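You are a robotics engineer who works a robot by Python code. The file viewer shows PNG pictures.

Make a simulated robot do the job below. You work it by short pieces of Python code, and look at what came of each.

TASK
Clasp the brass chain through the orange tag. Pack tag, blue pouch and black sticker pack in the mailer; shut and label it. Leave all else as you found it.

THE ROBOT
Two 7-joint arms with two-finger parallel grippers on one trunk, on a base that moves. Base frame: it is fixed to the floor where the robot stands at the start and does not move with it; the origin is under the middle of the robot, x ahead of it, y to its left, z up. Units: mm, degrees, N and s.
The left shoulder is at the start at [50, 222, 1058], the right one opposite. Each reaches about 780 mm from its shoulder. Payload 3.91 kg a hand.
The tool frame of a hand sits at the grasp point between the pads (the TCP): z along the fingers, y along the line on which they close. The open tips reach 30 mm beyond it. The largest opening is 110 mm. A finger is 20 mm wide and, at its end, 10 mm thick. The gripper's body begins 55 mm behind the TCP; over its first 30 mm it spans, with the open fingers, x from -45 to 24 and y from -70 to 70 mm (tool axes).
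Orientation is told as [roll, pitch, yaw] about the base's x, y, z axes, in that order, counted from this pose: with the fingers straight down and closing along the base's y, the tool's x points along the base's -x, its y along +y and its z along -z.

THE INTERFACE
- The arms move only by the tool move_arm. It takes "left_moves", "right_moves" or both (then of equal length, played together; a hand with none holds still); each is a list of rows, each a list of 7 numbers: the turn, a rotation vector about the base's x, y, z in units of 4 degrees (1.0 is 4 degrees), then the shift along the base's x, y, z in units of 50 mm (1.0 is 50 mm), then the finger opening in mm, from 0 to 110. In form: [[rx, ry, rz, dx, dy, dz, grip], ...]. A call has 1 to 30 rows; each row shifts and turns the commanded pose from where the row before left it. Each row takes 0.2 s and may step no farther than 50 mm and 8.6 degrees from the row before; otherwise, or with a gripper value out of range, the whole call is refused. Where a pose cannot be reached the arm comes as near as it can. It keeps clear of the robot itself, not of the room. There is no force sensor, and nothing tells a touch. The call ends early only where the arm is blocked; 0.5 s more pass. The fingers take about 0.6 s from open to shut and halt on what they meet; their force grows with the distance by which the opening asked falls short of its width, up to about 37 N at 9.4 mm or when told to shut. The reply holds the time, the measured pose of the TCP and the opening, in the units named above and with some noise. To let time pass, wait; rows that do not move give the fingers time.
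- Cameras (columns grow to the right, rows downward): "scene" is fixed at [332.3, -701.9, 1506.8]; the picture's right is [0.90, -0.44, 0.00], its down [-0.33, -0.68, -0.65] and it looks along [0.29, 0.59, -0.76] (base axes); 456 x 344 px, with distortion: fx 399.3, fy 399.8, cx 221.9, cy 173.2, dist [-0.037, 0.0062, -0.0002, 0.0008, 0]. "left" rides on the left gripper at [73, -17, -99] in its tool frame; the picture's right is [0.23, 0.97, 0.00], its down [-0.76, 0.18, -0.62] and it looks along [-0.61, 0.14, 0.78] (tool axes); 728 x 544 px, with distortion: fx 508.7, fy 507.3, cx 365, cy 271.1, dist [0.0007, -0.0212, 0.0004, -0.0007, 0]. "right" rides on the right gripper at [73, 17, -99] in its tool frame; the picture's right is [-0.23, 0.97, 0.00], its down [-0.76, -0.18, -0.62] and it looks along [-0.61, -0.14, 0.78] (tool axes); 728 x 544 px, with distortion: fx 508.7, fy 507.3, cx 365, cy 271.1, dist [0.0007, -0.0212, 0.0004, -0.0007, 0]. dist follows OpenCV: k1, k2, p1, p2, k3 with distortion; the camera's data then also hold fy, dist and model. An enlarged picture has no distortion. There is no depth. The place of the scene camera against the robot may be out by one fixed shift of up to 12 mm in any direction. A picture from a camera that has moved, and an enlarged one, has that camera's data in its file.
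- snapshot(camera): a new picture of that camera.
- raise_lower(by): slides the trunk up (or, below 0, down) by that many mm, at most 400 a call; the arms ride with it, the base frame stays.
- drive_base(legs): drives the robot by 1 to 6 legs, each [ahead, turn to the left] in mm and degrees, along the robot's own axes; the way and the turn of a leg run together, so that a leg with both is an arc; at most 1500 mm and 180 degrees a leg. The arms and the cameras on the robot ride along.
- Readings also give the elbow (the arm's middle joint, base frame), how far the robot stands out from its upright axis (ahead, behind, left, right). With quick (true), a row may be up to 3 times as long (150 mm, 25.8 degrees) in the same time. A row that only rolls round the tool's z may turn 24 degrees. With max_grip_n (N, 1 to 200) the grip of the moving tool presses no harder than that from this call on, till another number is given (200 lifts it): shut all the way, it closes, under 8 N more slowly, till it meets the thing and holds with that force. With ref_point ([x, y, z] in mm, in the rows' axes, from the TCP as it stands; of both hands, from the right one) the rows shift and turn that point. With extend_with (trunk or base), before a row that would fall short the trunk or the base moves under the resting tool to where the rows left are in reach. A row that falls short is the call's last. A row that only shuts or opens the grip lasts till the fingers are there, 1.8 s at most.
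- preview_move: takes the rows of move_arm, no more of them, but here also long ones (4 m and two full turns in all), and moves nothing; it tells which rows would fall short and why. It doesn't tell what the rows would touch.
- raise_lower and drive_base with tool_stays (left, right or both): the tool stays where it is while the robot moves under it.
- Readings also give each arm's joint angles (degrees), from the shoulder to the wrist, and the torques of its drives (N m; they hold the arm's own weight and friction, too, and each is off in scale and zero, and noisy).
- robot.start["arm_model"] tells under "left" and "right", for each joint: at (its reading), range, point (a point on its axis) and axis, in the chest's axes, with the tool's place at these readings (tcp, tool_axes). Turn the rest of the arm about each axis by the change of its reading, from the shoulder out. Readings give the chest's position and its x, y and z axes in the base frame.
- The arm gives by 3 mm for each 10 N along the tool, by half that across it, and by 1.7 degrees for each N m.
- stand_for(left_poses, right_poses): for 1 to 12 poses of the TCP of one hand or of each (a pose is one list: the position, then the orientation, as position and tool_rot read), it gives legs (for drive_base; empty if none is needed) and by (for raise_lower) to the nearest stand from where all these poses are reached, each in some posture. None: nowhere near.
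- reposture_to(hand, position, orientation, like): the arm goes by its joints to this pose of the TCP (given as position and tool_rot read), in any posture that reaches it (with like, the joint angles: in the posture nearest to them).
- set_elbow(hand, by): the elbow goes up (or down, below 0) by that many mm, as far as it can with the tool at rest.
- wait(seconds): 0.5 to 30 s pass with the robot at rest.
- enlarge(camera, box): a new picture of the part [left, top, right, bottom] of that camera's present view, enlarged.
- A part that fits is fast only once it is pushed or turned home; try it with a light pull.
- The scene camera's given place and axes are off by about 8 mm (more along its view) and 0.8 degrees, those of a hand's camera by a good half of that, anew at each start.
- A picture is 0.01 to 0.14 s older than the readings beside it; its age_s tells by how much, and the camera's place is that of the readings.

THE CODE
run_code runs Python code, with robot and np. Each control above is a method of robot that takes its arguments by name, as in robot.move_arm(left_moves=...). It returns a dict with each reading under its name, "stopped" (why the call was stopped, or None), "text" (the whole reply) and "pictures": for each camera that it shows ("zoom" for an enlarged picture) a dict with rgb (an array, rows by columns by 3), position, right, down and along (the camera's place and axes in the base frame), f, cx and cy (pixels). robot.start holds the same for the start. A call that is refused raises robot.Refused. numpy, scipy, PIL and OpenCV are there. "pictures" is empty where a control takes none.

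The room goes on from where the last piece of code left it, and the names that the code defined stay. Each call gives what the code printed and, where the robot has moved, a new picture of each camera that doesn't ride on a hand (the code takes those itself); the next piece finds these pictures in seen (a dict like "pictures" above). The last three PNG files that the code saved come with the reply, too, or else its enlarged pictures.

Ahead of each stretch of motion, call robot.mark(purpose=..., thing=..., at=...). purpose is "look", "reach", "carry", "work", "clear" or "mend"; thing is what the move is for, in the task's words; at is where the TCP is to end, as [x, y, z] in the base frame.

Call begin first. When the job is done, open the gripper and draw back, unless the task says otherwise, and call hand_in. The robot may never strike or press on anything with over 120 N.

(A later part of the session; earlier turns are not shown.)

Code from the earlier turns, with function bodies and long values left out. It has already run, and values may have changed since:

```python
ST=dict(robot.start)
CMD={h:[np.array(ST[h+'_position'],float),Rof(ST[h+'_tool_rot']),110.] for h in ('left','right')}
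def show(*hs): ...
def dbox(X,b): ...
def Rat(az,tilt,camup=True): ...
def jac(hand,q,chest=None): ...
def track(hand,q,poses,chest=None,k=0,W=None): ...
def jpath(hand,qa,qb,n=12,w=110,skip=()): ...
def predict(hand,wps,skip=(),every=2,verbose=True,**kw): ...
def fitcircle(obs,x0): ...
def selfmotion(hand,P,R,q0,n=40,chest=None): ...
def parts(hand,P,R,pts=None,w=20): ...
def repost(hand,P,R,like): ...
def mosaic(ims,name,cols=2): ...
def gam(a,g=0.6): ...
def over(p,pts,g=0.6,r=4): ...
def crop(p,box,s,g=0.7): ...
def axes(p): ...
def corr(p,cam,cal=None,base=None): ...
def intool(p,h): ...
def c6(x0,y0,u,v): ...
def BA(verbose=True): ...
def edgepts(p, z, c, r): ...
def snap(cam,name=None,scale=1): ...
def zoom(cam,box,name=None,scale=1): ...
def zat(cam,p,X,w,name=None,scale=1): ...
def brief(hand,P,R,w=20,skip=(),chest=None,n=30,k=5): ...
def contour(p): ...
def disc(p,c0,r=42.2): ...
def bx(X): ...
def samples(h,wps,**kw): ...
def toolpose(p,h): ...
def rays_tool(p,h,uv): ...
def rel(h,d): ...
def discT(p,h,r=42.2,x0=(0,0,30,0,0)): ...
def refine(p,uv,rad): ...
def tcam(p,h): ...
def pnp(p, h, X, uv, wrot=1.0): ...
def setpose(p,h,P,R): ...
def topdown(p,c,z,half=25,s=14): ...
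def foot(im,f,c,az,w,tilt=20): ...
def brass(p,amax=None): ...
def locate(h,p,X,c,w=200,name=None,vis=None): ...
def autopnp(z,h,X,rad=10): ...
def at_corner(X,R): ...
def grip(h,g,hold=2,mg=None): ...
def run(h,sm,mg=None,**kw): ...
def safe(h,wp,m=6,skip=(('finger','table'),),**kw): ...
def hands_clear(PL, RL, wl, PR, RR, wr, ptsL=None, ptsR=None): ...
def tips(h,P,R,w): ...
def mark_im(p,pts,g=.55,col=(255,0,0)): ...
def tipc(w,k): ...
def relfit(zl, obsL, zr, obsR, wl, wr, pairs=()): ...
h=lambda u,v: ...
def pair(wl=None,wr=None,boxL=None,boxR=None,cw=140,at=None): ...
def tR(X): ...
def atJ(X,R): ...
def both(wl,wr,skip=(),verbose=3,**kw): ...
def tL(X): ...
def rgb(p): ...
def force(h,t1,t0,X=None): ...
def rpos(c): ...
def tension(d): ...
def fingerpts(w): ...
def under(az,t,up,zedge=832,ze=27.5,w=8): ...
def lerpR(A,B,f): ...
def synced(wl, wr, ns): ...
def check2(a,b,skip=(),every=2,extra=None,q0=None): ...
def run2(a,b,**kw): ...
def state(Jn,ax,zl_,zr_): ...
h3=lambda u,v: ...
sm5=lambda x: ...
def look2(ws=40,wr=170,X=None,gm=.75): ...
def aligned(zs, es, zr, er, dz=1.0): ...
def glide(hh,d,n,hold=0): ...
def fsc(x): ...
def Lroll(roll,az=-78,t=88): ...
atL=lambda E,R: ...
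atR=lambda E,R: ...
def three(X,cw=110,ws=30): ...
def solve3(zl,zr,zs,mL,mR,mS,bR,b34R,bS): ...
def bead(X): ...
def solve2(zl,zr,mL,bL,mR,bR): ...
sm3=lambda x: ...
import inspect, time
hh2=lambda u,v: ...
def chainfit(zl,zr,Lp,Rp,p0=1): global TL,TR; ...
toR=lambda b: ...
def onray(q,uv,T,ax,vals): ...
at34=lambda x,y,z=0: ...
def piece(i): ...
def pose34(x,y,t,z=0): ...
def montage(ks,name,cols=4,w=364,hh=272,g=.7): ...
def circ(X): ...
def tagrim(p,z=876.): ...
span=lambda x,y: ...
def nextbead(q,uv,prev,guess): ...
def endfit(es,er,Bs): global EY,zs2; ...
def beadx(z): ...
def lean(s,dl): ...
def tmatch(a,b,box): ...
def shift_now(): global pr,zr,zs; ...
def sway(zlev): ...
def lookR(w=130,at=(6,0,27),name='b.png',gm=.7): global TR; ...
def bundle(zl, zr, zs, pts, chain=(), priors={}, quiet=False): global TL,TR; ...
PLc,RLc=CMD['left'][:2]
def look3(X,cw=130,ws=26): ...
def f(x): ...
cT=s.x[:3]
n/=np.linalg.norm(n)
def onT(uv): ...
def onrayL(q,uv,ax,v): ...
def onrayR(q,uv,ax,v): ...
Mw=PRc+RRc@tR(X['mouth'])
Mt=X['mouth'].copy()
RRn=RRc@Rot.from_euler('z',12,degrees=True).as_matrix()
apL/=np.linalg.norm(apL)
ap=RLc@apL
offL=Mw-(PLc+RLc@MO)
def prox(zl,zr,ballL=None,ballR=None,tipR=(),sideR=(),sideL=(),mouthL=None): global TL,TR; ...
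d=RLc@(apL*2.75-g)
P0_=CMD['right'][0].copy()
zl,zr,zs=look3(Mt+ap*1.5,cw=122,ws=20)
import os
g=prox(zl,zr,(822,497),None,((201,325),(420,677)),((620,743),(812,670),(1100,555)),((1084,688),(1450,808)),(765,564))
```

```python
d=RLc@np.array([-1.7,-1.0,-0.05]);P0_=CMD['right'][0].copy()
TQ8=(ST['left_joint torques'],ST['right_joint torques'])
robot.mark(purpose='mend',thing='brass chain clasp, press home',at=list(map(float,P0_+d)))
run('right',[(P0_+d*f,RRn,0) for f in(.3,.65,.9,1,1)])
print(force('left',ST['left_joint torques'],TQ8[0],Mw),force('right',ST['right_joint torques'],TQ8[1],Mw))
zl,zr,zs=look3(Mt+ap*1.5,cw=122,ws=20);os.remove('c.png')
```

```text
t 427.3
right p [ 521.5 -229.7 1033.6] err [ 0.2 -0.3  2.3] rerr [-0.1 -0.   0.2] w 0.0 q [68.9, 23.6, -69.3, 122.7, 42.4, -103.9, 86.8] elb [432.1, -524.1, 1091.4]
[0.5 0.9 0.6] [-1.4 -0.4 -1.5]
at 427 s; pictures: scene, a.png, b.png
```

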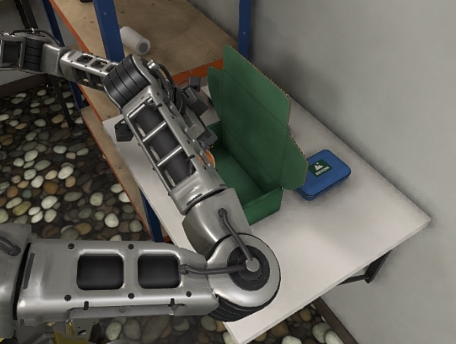

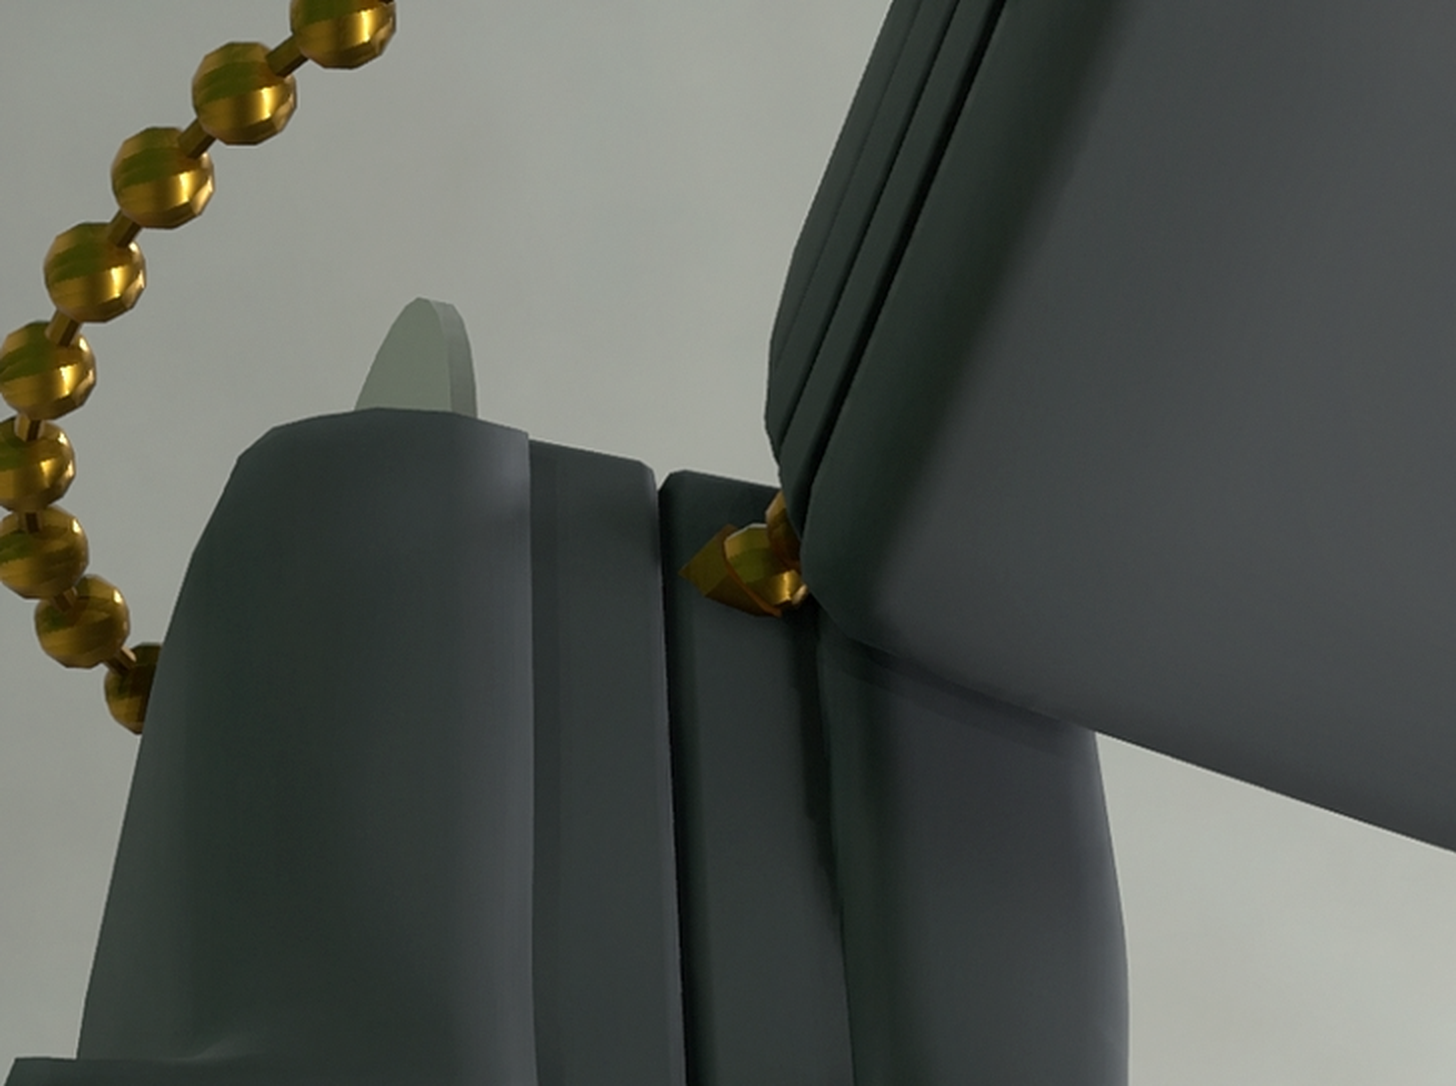

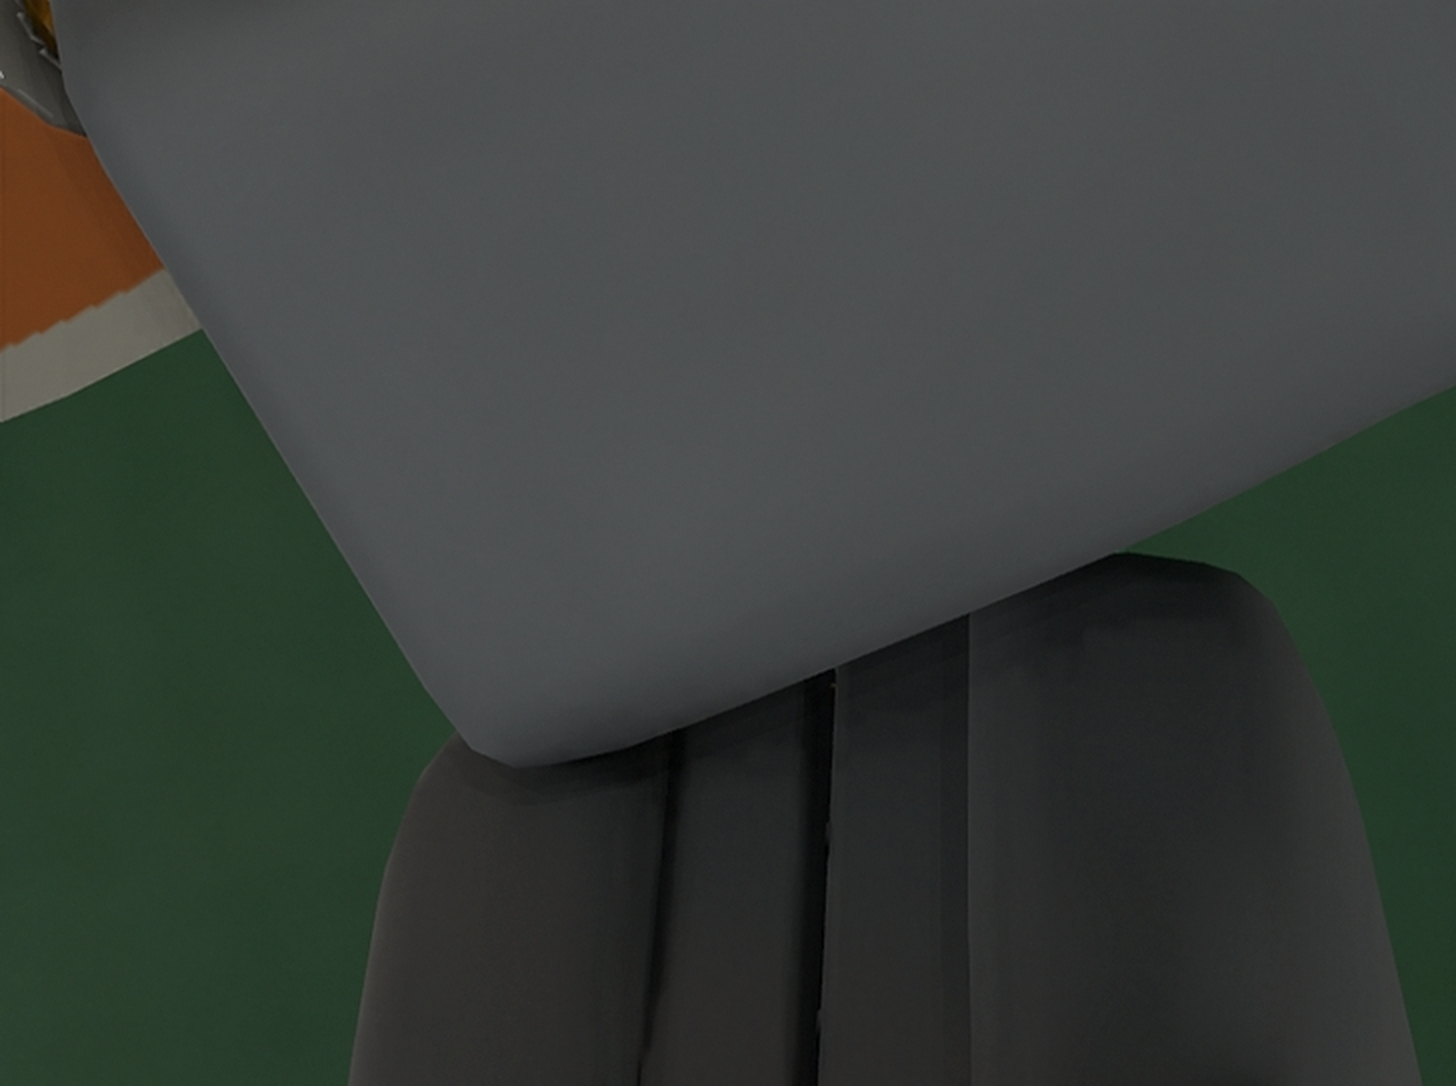

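```python
g=prox(zl,zr,(815,530),None,((202,329),(422,680)),((620,749),(835,666),(1125,550)),((1095,731),(1450,850)),(764,570))
```

```text
res [-0.17  0.08 -0.24  0.1  -0.01 -0.21  0.21  0.39  0.16  0.01] 
ball R [11.07 -1.4  28.12] mouth L [10.11  2.21 25.17] ball-mouth in L [ 1.4   0.83 -0.27] dist 1.65 along 1.65 lat [-0.01  0.02 -0.  ]
at 427 s; pictures: none, as the robot has not moved
```

```python
P0_=CMD['right'][0].copy();Phome=P0_-ap*1.2
run('right',[(P0_-ap*k,RRn,0) for k in(.6,1.2,1.2)])
print(force('left',ST['left_joint torques'],TQ8[0],Mw),force('right',ST['right_joint torques'],TQ8[1],Mw))
zl=zat('left',snap('left'),Mt+ap*1.5,122,'c.png',1)
robot.mark(purpose='mend',thing='brass chain clasp, light pull',at=list(map(float,Phome+ap*6)))
r=run('right',[(Phome+ap*k,RRn,0) for k in(2,4.3,6)]);show('left')
print(force('left',ST['left_joint torques'],TQ8[0],Mw),force('right',ST['right_joint torques'],TQ8[1],Mw))
zl,zr=pair(at=Mt+ap*1.5,cw=122)
```

```text
t 428.1
right p [ 520.4 -229.6 1032.1] err [-0.3  0.1  1.8] rerr [ 0.1 -0.2  0.1] w 0.0 q [68.7, 23.8, -69.5, 123.0, 41.9, -103.6, 87.0] elb [432.0, -526.2, 1093.4]
[2.8 0.2 2.7] [-2.5 -0.9 -4.7]
t 429.0
right p [ 523.4 -228.5 1034.8] err [-0.2 -0.2 -0.5] rerr [-0.1  0.2  0.2] w 0.0 q [69.1, 23.4, -69.0, 122.2, 42.7, -103.9, 86.5] elb [430.1, -521.4, 1095.0]
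left p [ 514.9 -205.4  998.6] err [0.1 2.1 1.4] rerr [ 0.2 -0.2  0.4] w 0.0 q [44.5, 41.3, -67.0, 103.6, 144.8, -26.2, 152.2] elb [284.2, 196.4, 1022.7]
[ 0.9 -3.2 -2.4] [-0.8 -0.8  2.1]
at 429 s; pictures: scene, c.png, a.png, b.png
```

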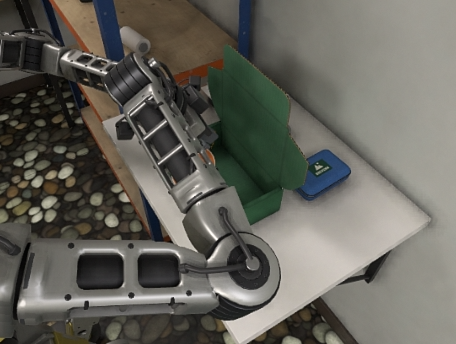

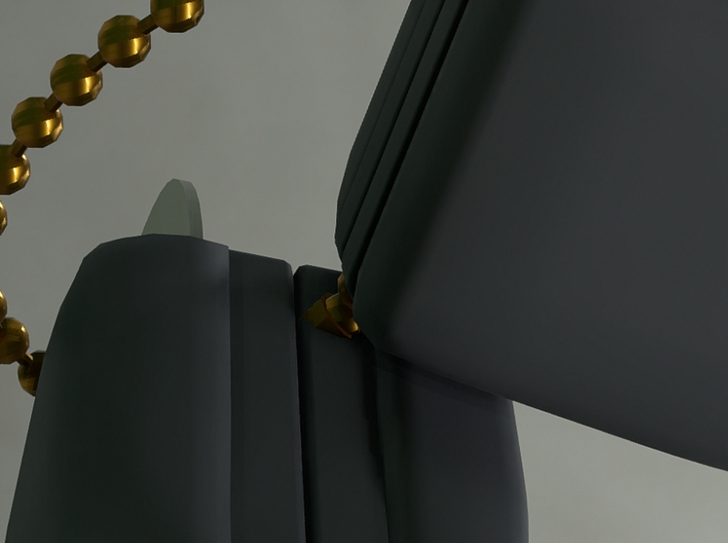

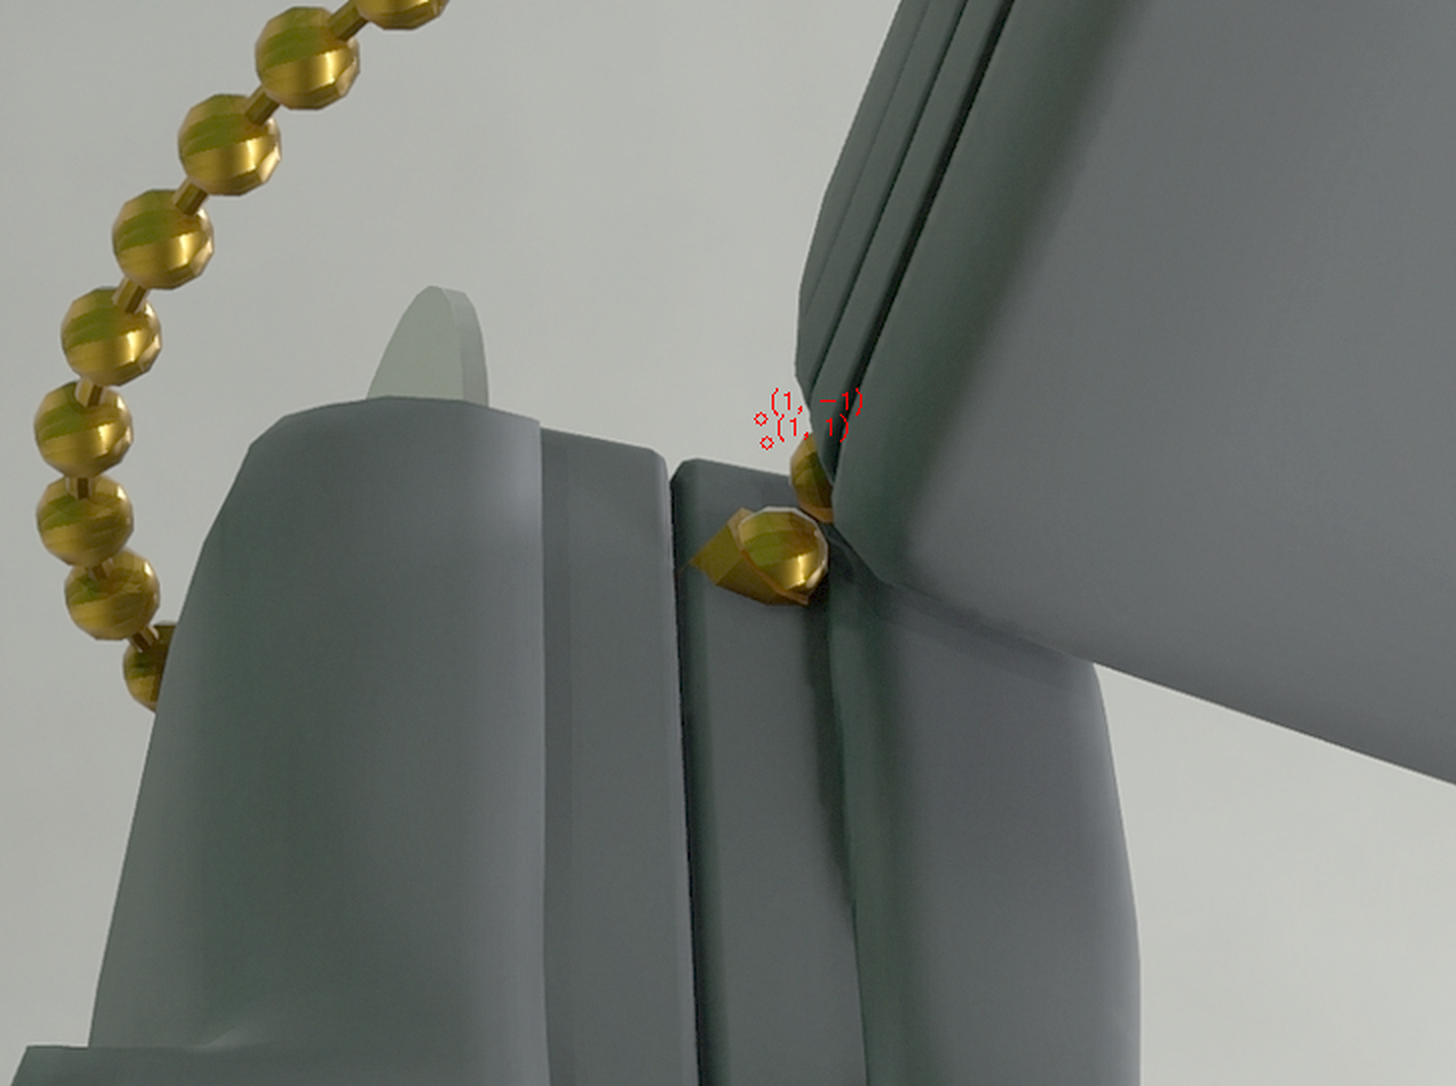

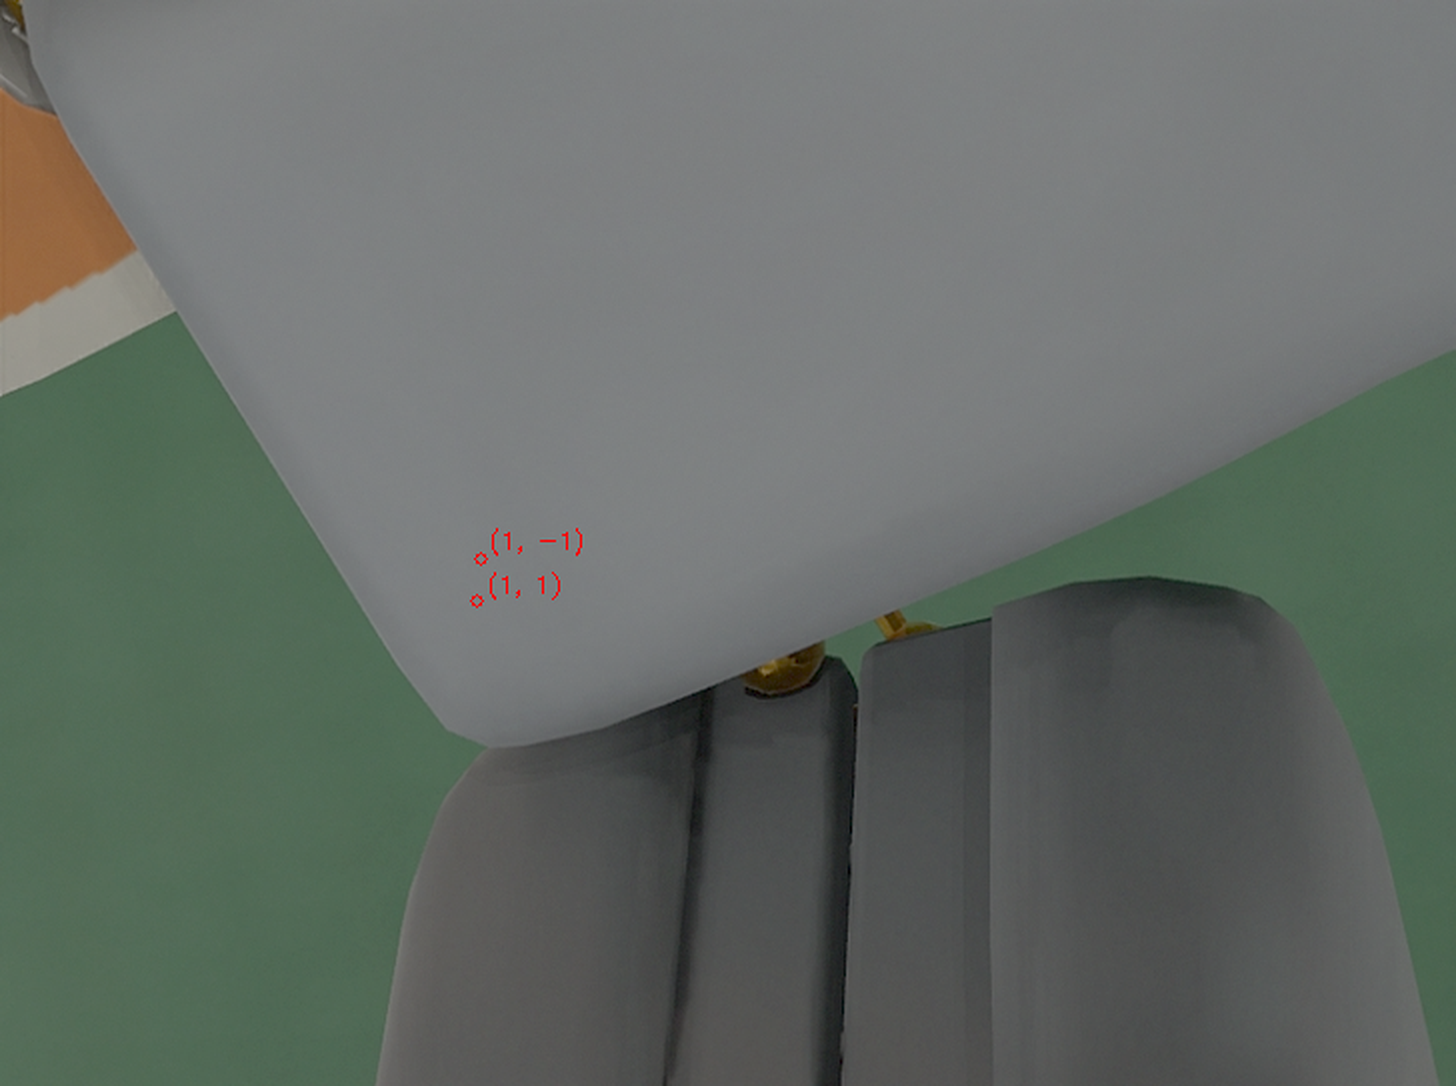

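```python
PLc,RLc=CMD['left'][:2];PRc,RRc=CMD['right'][:2]
PLa=PLc+offL          # the left hand as the right arm's commands see it
print('offL',offL)
inL=lambda p:PLa+RLc@np.array(p,float)
nT=RLc@n;nT/=np.linalg.norm(nT);print('tag normal',nT,'centre',inL(cT))
def Rpinch(yaw=0):
    z=RLc@np.array([np.sin(np.radians(yaw)),0,-np.cos(np.radians(yaw))]);z-=nT*(z@nT);z/=np.linalg.norm(z);return np.column_stack([np.cross(nT,z),nT,z])
def tipat(p,R): return inL(p)-R[:,2]*30
def tagclear(P,R,w):
    pts=np.vstack([v[0] for k,v in parts('right',P,R,None,w).items()]);Y=(pts-inL(cT));hh=Y@nT;rr=np.linalg.norm(Y-np.outer(hh,nT),axis=1)
    return round(float(np.hypot(hh,np.maximum(rr-44,0)).min()),1)
for yaw in (0,20,35):
    Rp=Rpinch(yaw);zL=Rp[:,2]@RLc
    Pe=PRc-ap*3.1
    W=[(Pe+RRc@np.array([-2,0,-26.]),RRc,12),(tipat([-2,48,78],lerpR(RRc,Rp,.45)),lerpR(RRc,Rp,.45),24),(tipat(cT-zL*72+[4,14,0],lerpR(RRc,Rp,.88)),lerpR(RRc,Rp,.88),30),(tipat(cT-zL*56,Rp),Rp,30)]
    keep=CMD['right'];CMD['right']=[Pe,RRc,12];sm=samples('right',W);CMD['right']=keep
    print('yaw',yaw,len(sm))
    check2([(PLa,RLc,0)]*len(sm),sm,skip=('tag',),every=3,extra=lambda x,y:tagclear(*y))
```

```text
offL [ 0.5  2.9 -1.1]
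tag normal [-0.4 -0.1  0.9] centre [ 489.2 -248.7  972.7]
yaw 0 14
0 [ 44.  41. -67. 103. 145. -27. 152.] [  70.   23.  -68.  125.   44. -107.   88.] (30, 'cam', 'lid') (110, 'finger', 'lid') (3.2, 'lfing', 'rtipA') miss 0.0 23.9
3 [ 44.  41. -67. 103. 145. -27. 152.] [ 59.  44. -54. 134.  56. -82.  75.] (30, 'cam', 'lid') (124, 'finger', 'lid') (30.6, 'rtipA', 'ltipA') miss 0.0 33.6
6 [ 44.  41. -67. 103. 145. -27. 152.] [ 43.  63. -43. 130.  84. -51.  45.] (30, 'cam', 'lid') (130, 'body', 'wings') (56.5, 'ltipA', 'rtipA') miss 0.0 36.5
9 [ 44.  41. -67. 103. 145. -27. 152.] [ 27.  62. -35. 114. 124. -49.  -3.] (30, 'cam', 'lid') (103, 'finger', 'box') (67.0, 'ltipA', 'rtipA') miss 0.0 25.0
12 [ 44.  41. -67. 103. 145. -27. 152.] [ 23.  48. -33.  92. 140. -71. -27.] (30, 'cam', 'lid') (69, 'finger', 'box') (71.1, 'ltipA', 'rtipA') miss 0.0 21.2
13 [ 44.  41. -67. 103. 145. -27. 152.] [ 24.  45. -34.  89. 141. -74. -29.] (30, 'cam', 'lid') (62, 'finger', 'box') (67.3, 'ltipA', 'rtipA') miss 0.0 19.8
yaw 20 14
0 [ 44.  41. -67. 103. 145. -27. 152.] [  70.   23.  -68.  125.   44. -107.   88.] (30, 'cam', 'lid') (110, 'finger', 'lid') (3.1, 'lfing', 'rtipA') miss 0.0 23.7
3 [ 44.  41. -67. 103. 145. -27. 152.] [ 58.  44. -55. 137.  50. -81.  81.] (30, 'cam', 'lid') (126, 'finger', 'lid') (30.0, 'ltipA', 'rtipA') miss 0.0 33.1
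6 [ 44.  41. -67. 103. 145. -27. 152.] [ 39.  67. -46. 137.  67. -41.  62.] (30, 'cam', 'lid') (135, 'finger', 'box') (54.8, 'ltipA', 'rtipA') miss 0.0 34.5
9 [ 44.  41. -67. 103. 145. -27. 152.] [ 15.  71. -38. 125. 136. -23. -16.] (30, 'cam', 'lid') (97, 'finger', 'box') (69.6, 'ltipA', 'rtipA') miss 0.0 20.8
12 [ 44.  41. -67. 103. 145. -27. 152.] [  3.  52. -28. 105. 153. -50. -42.] (30, 'cam', 'lid') (60, 'finger', 'box') (79.3, 'ltipA', 'rtipA') miss 0.0 21.0
13 [ 44.  41. -67. 103. 145. -27. 152.] [  4.  49. -29. 102. 153. -54. -43.] (30, 'cam', 'lid') (54, 'finger', 'box') (75.7, 'ltipA', 'rtipA') miss 0.0 19.8
yaw 35 14
0 [ 44.  41. -67. 103. 145. -27. 152.] [  70.   23.  -68.  125.   44. -107.   88.] (30, 'cam', 'lid') (111, 'finger', 'lid') (3.0, 'lfing', 'rtipA') miss 0.0 23.8
3 [ 44.  41. -67. 103. 145. -27. 152.] [ 57.  44. -57. 139.  44. -82.  85.] (30, 'cam', 'lid') (127, 'finger', 'lid') (29.5, 'ltipA', 'rtipA') miss 0.0 32.7
6 [ 44.  41. -67. 103. 145. -27. 152.] [ 36.  68. -48. 141.  47. -38.  80.] (30, 'cam', 'lid') (134, 'finger', 'box') (53.3, 'ltipA', 'rtipA') miss 0.0 33.2
9 [ 44.  41. -67. 103. 145. -27. 152.] [ 21.  76. -56. 132.  40.   8.  77.] (30, 'cam', 'lid') (94, 'finger', 'box') (70.2, 'ltipA', 'rtipA') miss 0.0 16.4
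12 [ 44.  41. -67. 103. 145. -27. 152.] [ 20.  66. -67. 112.  29.  41.  84.] (30, 'cam', 'lid') (60, 'finger', 'box') (84.1, 'ltipA', 'rtipA') miss 0.0 20.8
13 [ 44.  41. -67. 103. 145. -27. 152.] [ 21.  63. -68. 109.  28.  45.  85.] (30, 'cam', 'lid') (53, 'finger', 'box') (80.8, 'ltipA', 'rtipA') miss 0.0 19.8
at 429 s; pictures: none, as the robot has not moved
```

```python
PRc=CMD['right'][0].copy();Pe=PRc-ap*3.0
robot.mark(purpose='clear',thing='brass chain',at=list(map(float,Pe)))
run('right',[(PRc-ap*1.8,RRn,0),(Pe,RRn,0),(Pe,RRn,5),(Pe+RRn@np.array([-.6,0,-1.5]),RRn,12),(Pe+RRn@np.array([-1,0,-3.]),RRn,14)])
time.sleep(1)
zl,zr,zs=three(Mt+ap*6+[0,0,-6],cw=260,ws=45)
```

```text
t 430.6
right p [ 522.  -231.7 1036.9] err [ 0.8 -2.3  1.1] rerr [-0.1  0.3  0.1] w 13.7 q [69.0, 23.6, -68.7, 122.9, 42.9, -104.3, 86.7] elb [433.3, -525.2, 1093.6]
at 431 s; pictures: scene, a.png, b.png, c.png
```

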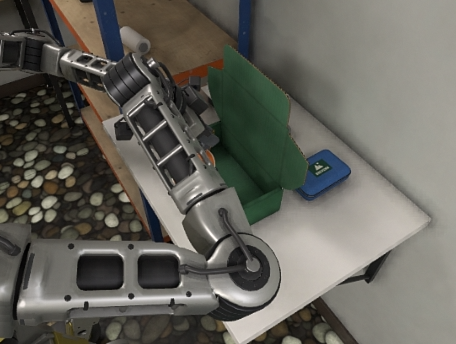

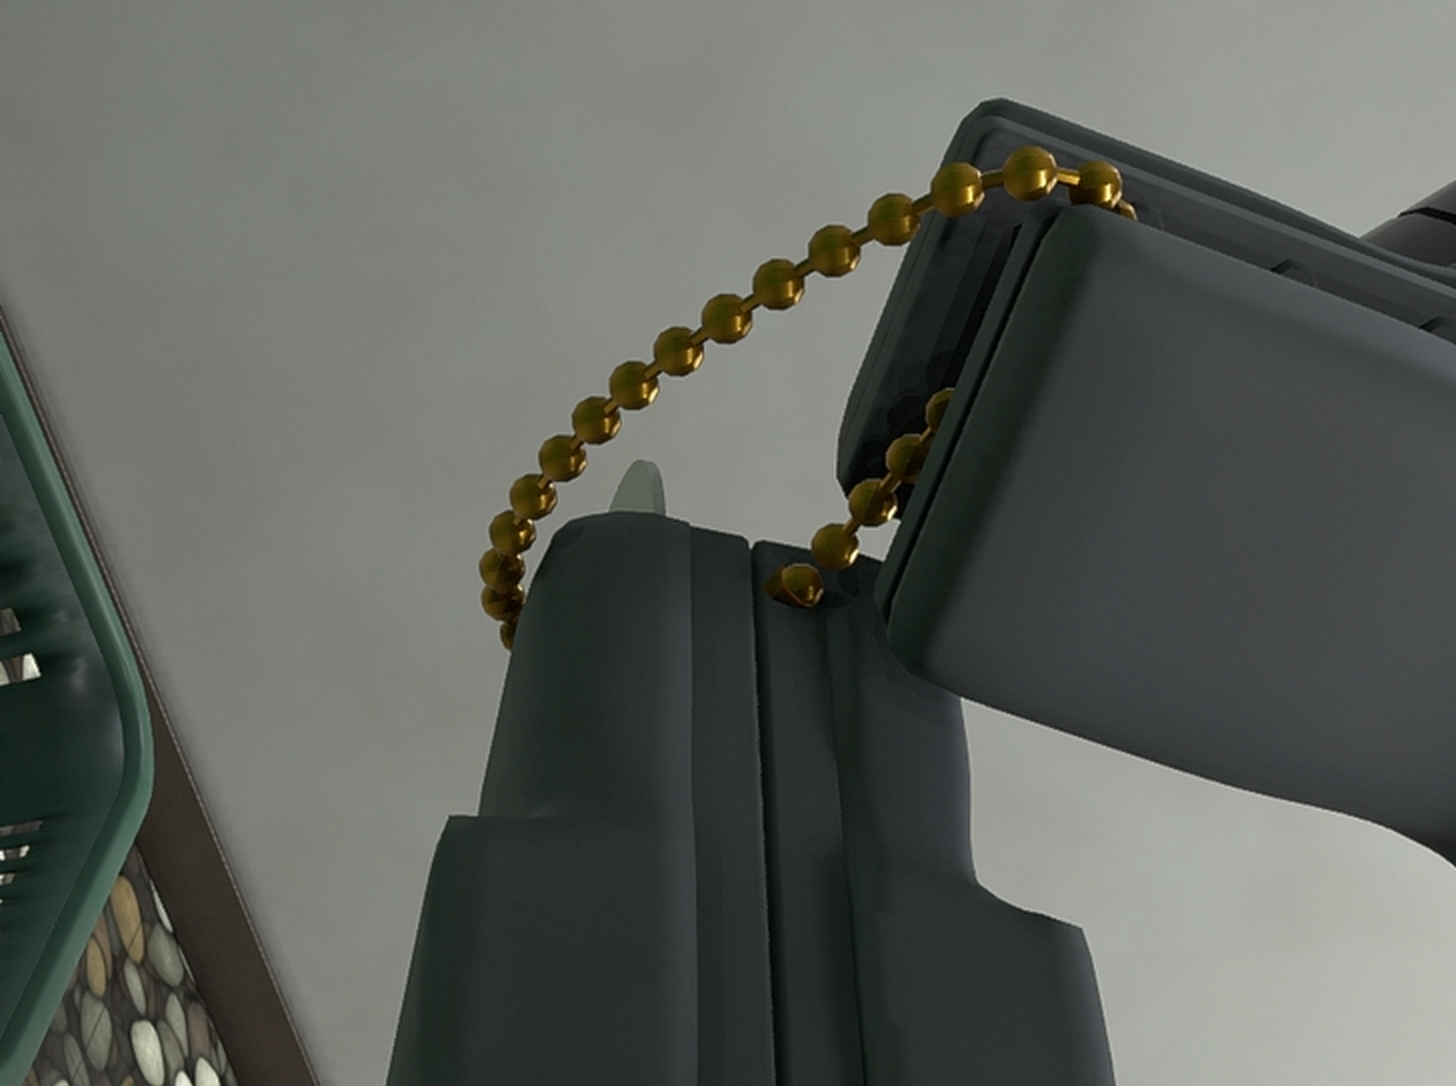

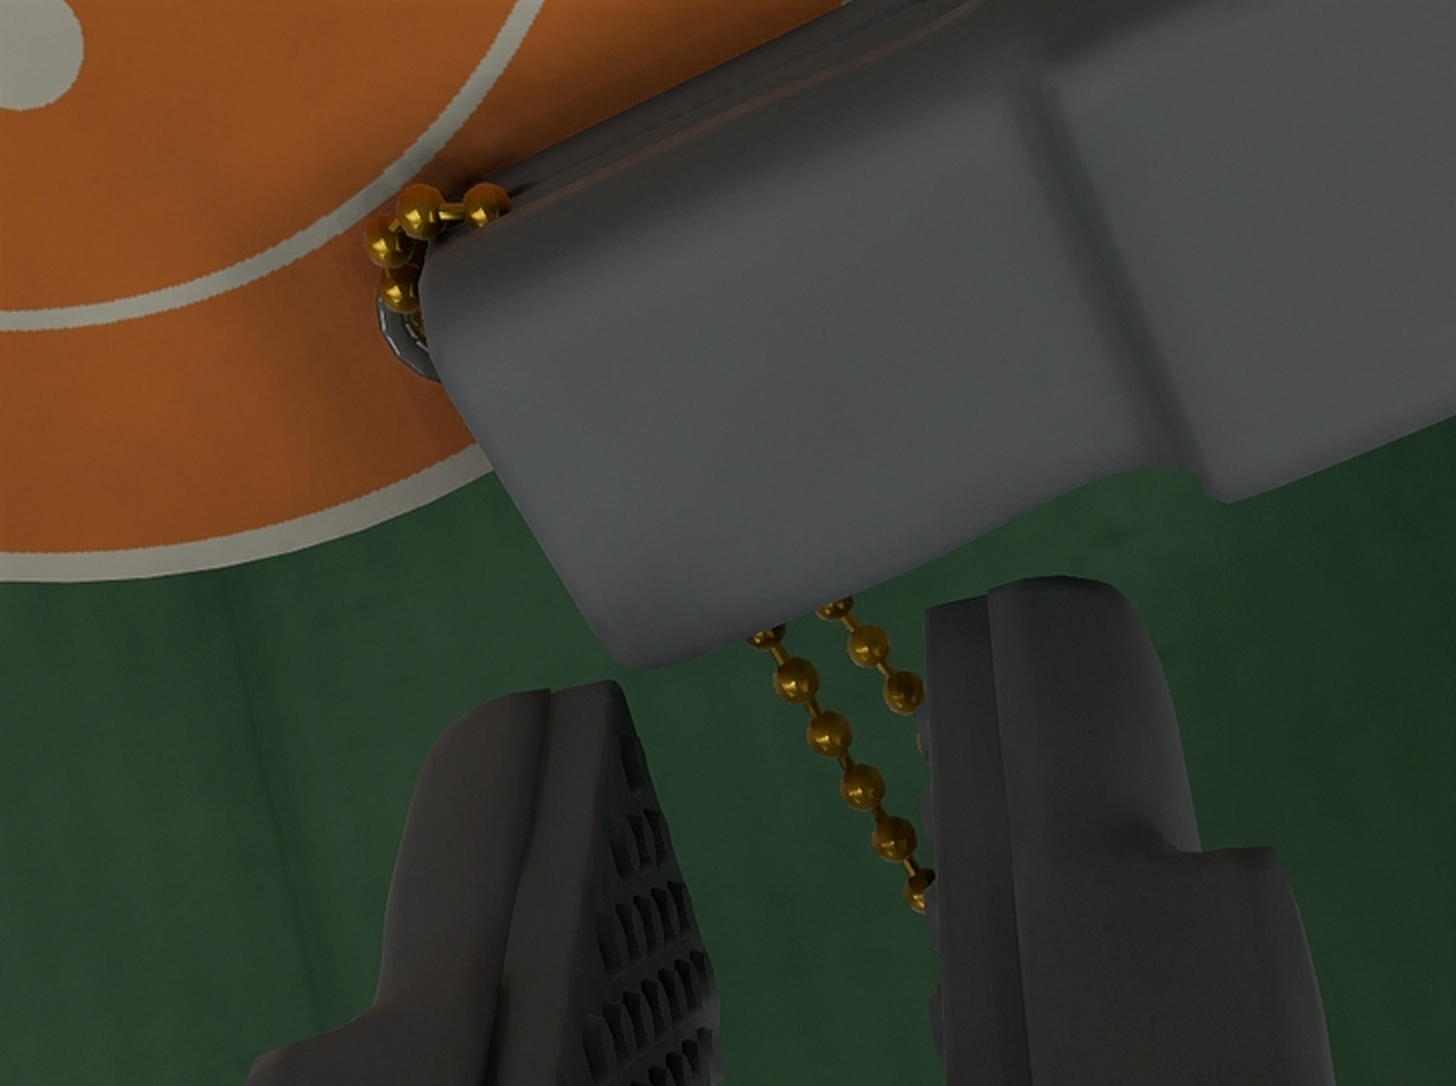

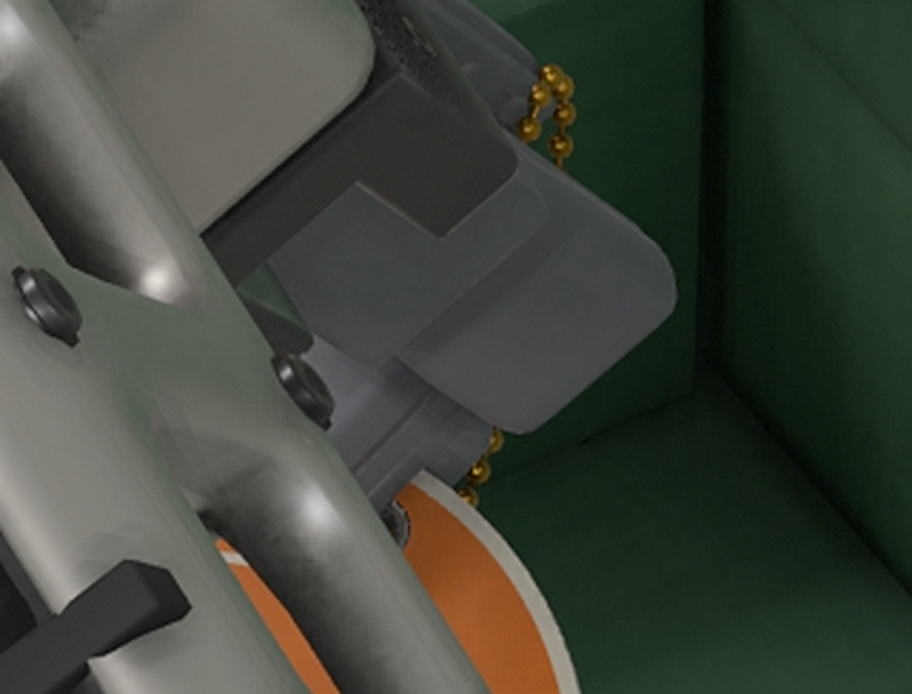

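```python
zl,zr,zs=look3(Mt+ap*24+[0,0,0],cw=130,ws=26)
```

```text
at 431 s; pictures: a.png, b.png, c.png
```

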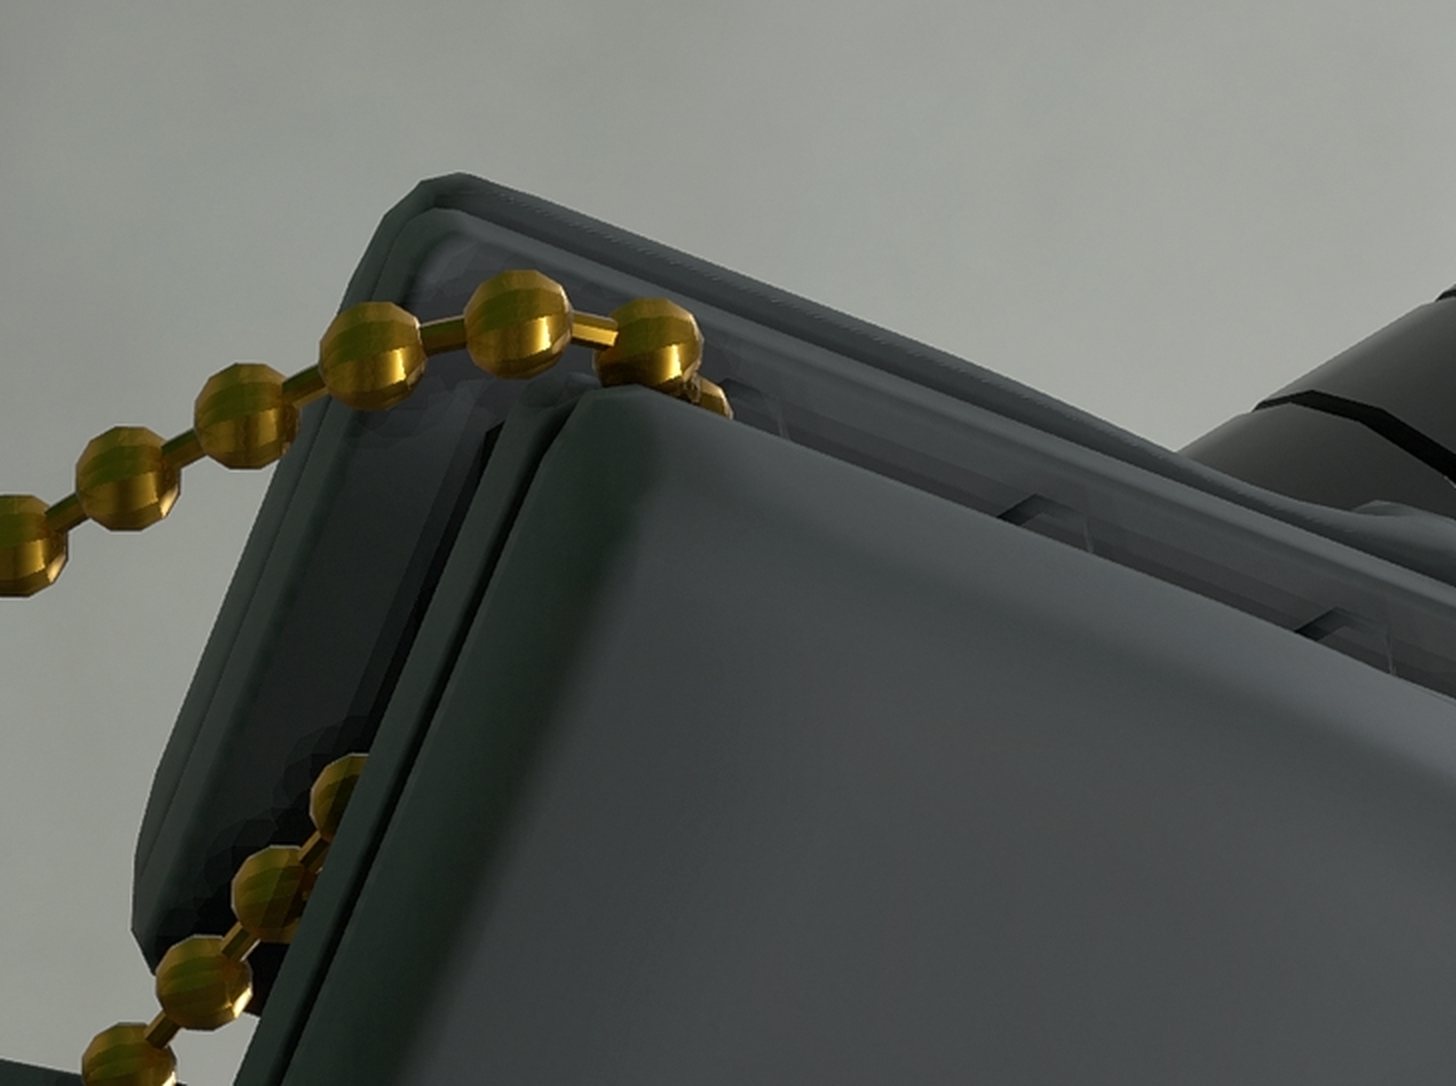

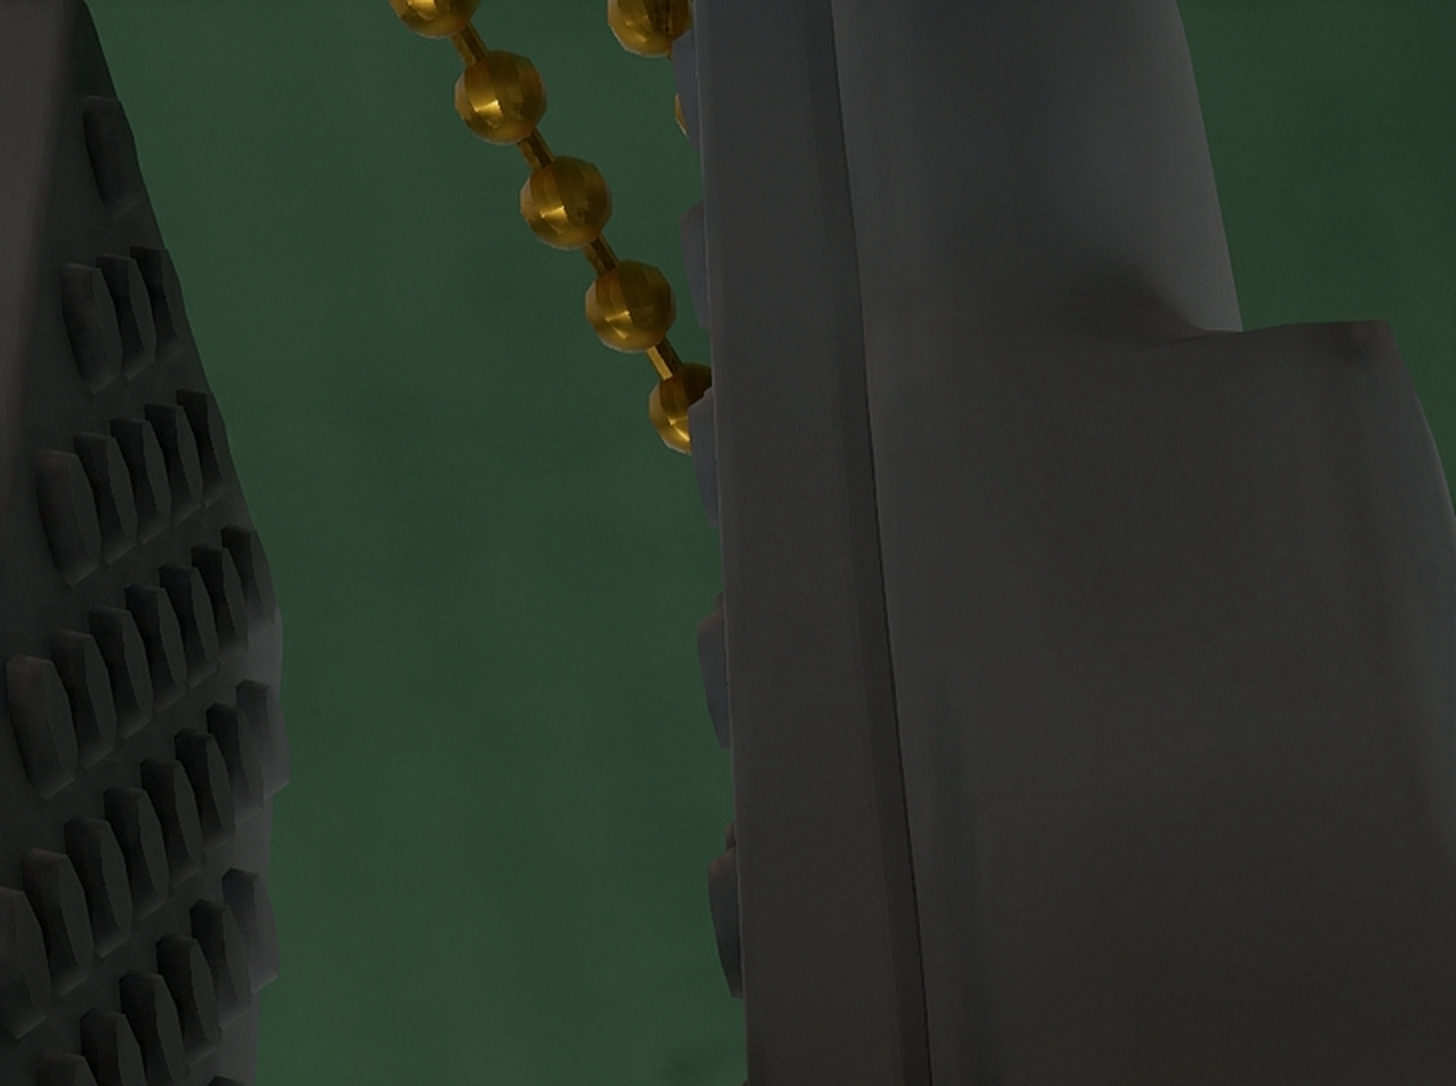

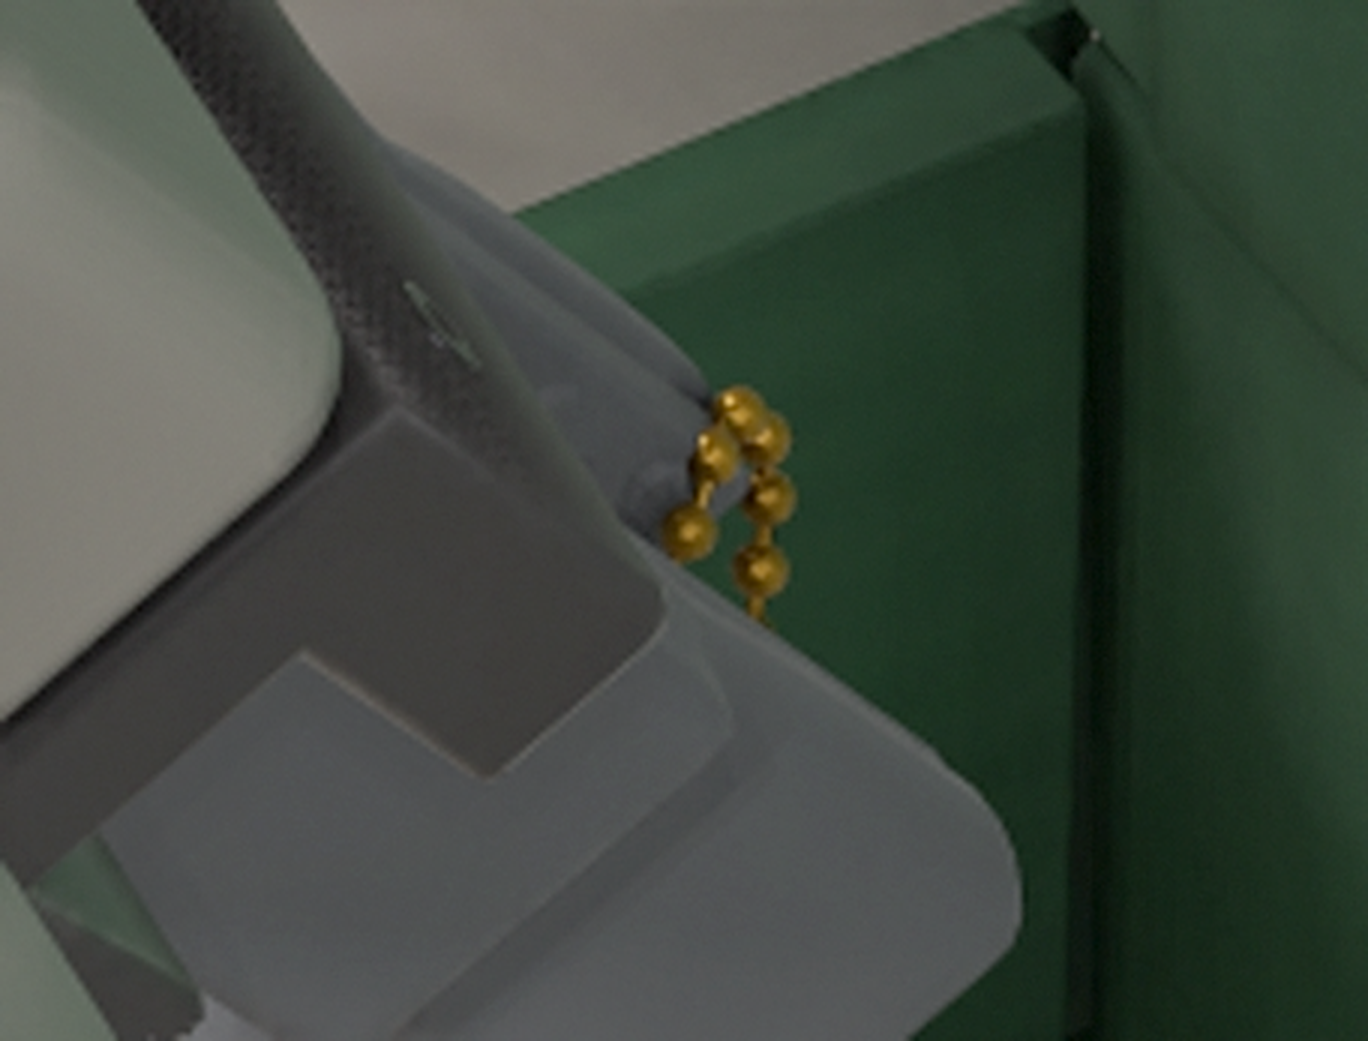

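```python
P0_=CMD['right'][0].copy();d=RRn@np.array([0,3.5,-7.5])
run('right',[(P0_+RRn@np.array(v),RRn,w) for v,w in(([0,1.2,-1],14),([0,2.6,-3.5],14),([0,3.5,-7.5],14))])
time.sleep(1)
zl,zr,zs=three(Mt+ap*6+[0,0,-6],cw=300,ws=50)
```

```text
t 431.9
right p [ 516.6 -228.  1041.5] err [-0.2 -1.2 -0.8] rerr [-0.2  0.5  0.1] w 13.4 q [71.4, 23.3, -70.0, 123.2, 45.0, -104.5, 88.6] elb [437.6, -522.1, 1103.3]
at 432 s; pictures: scene, a.png, b.png, c.png
```

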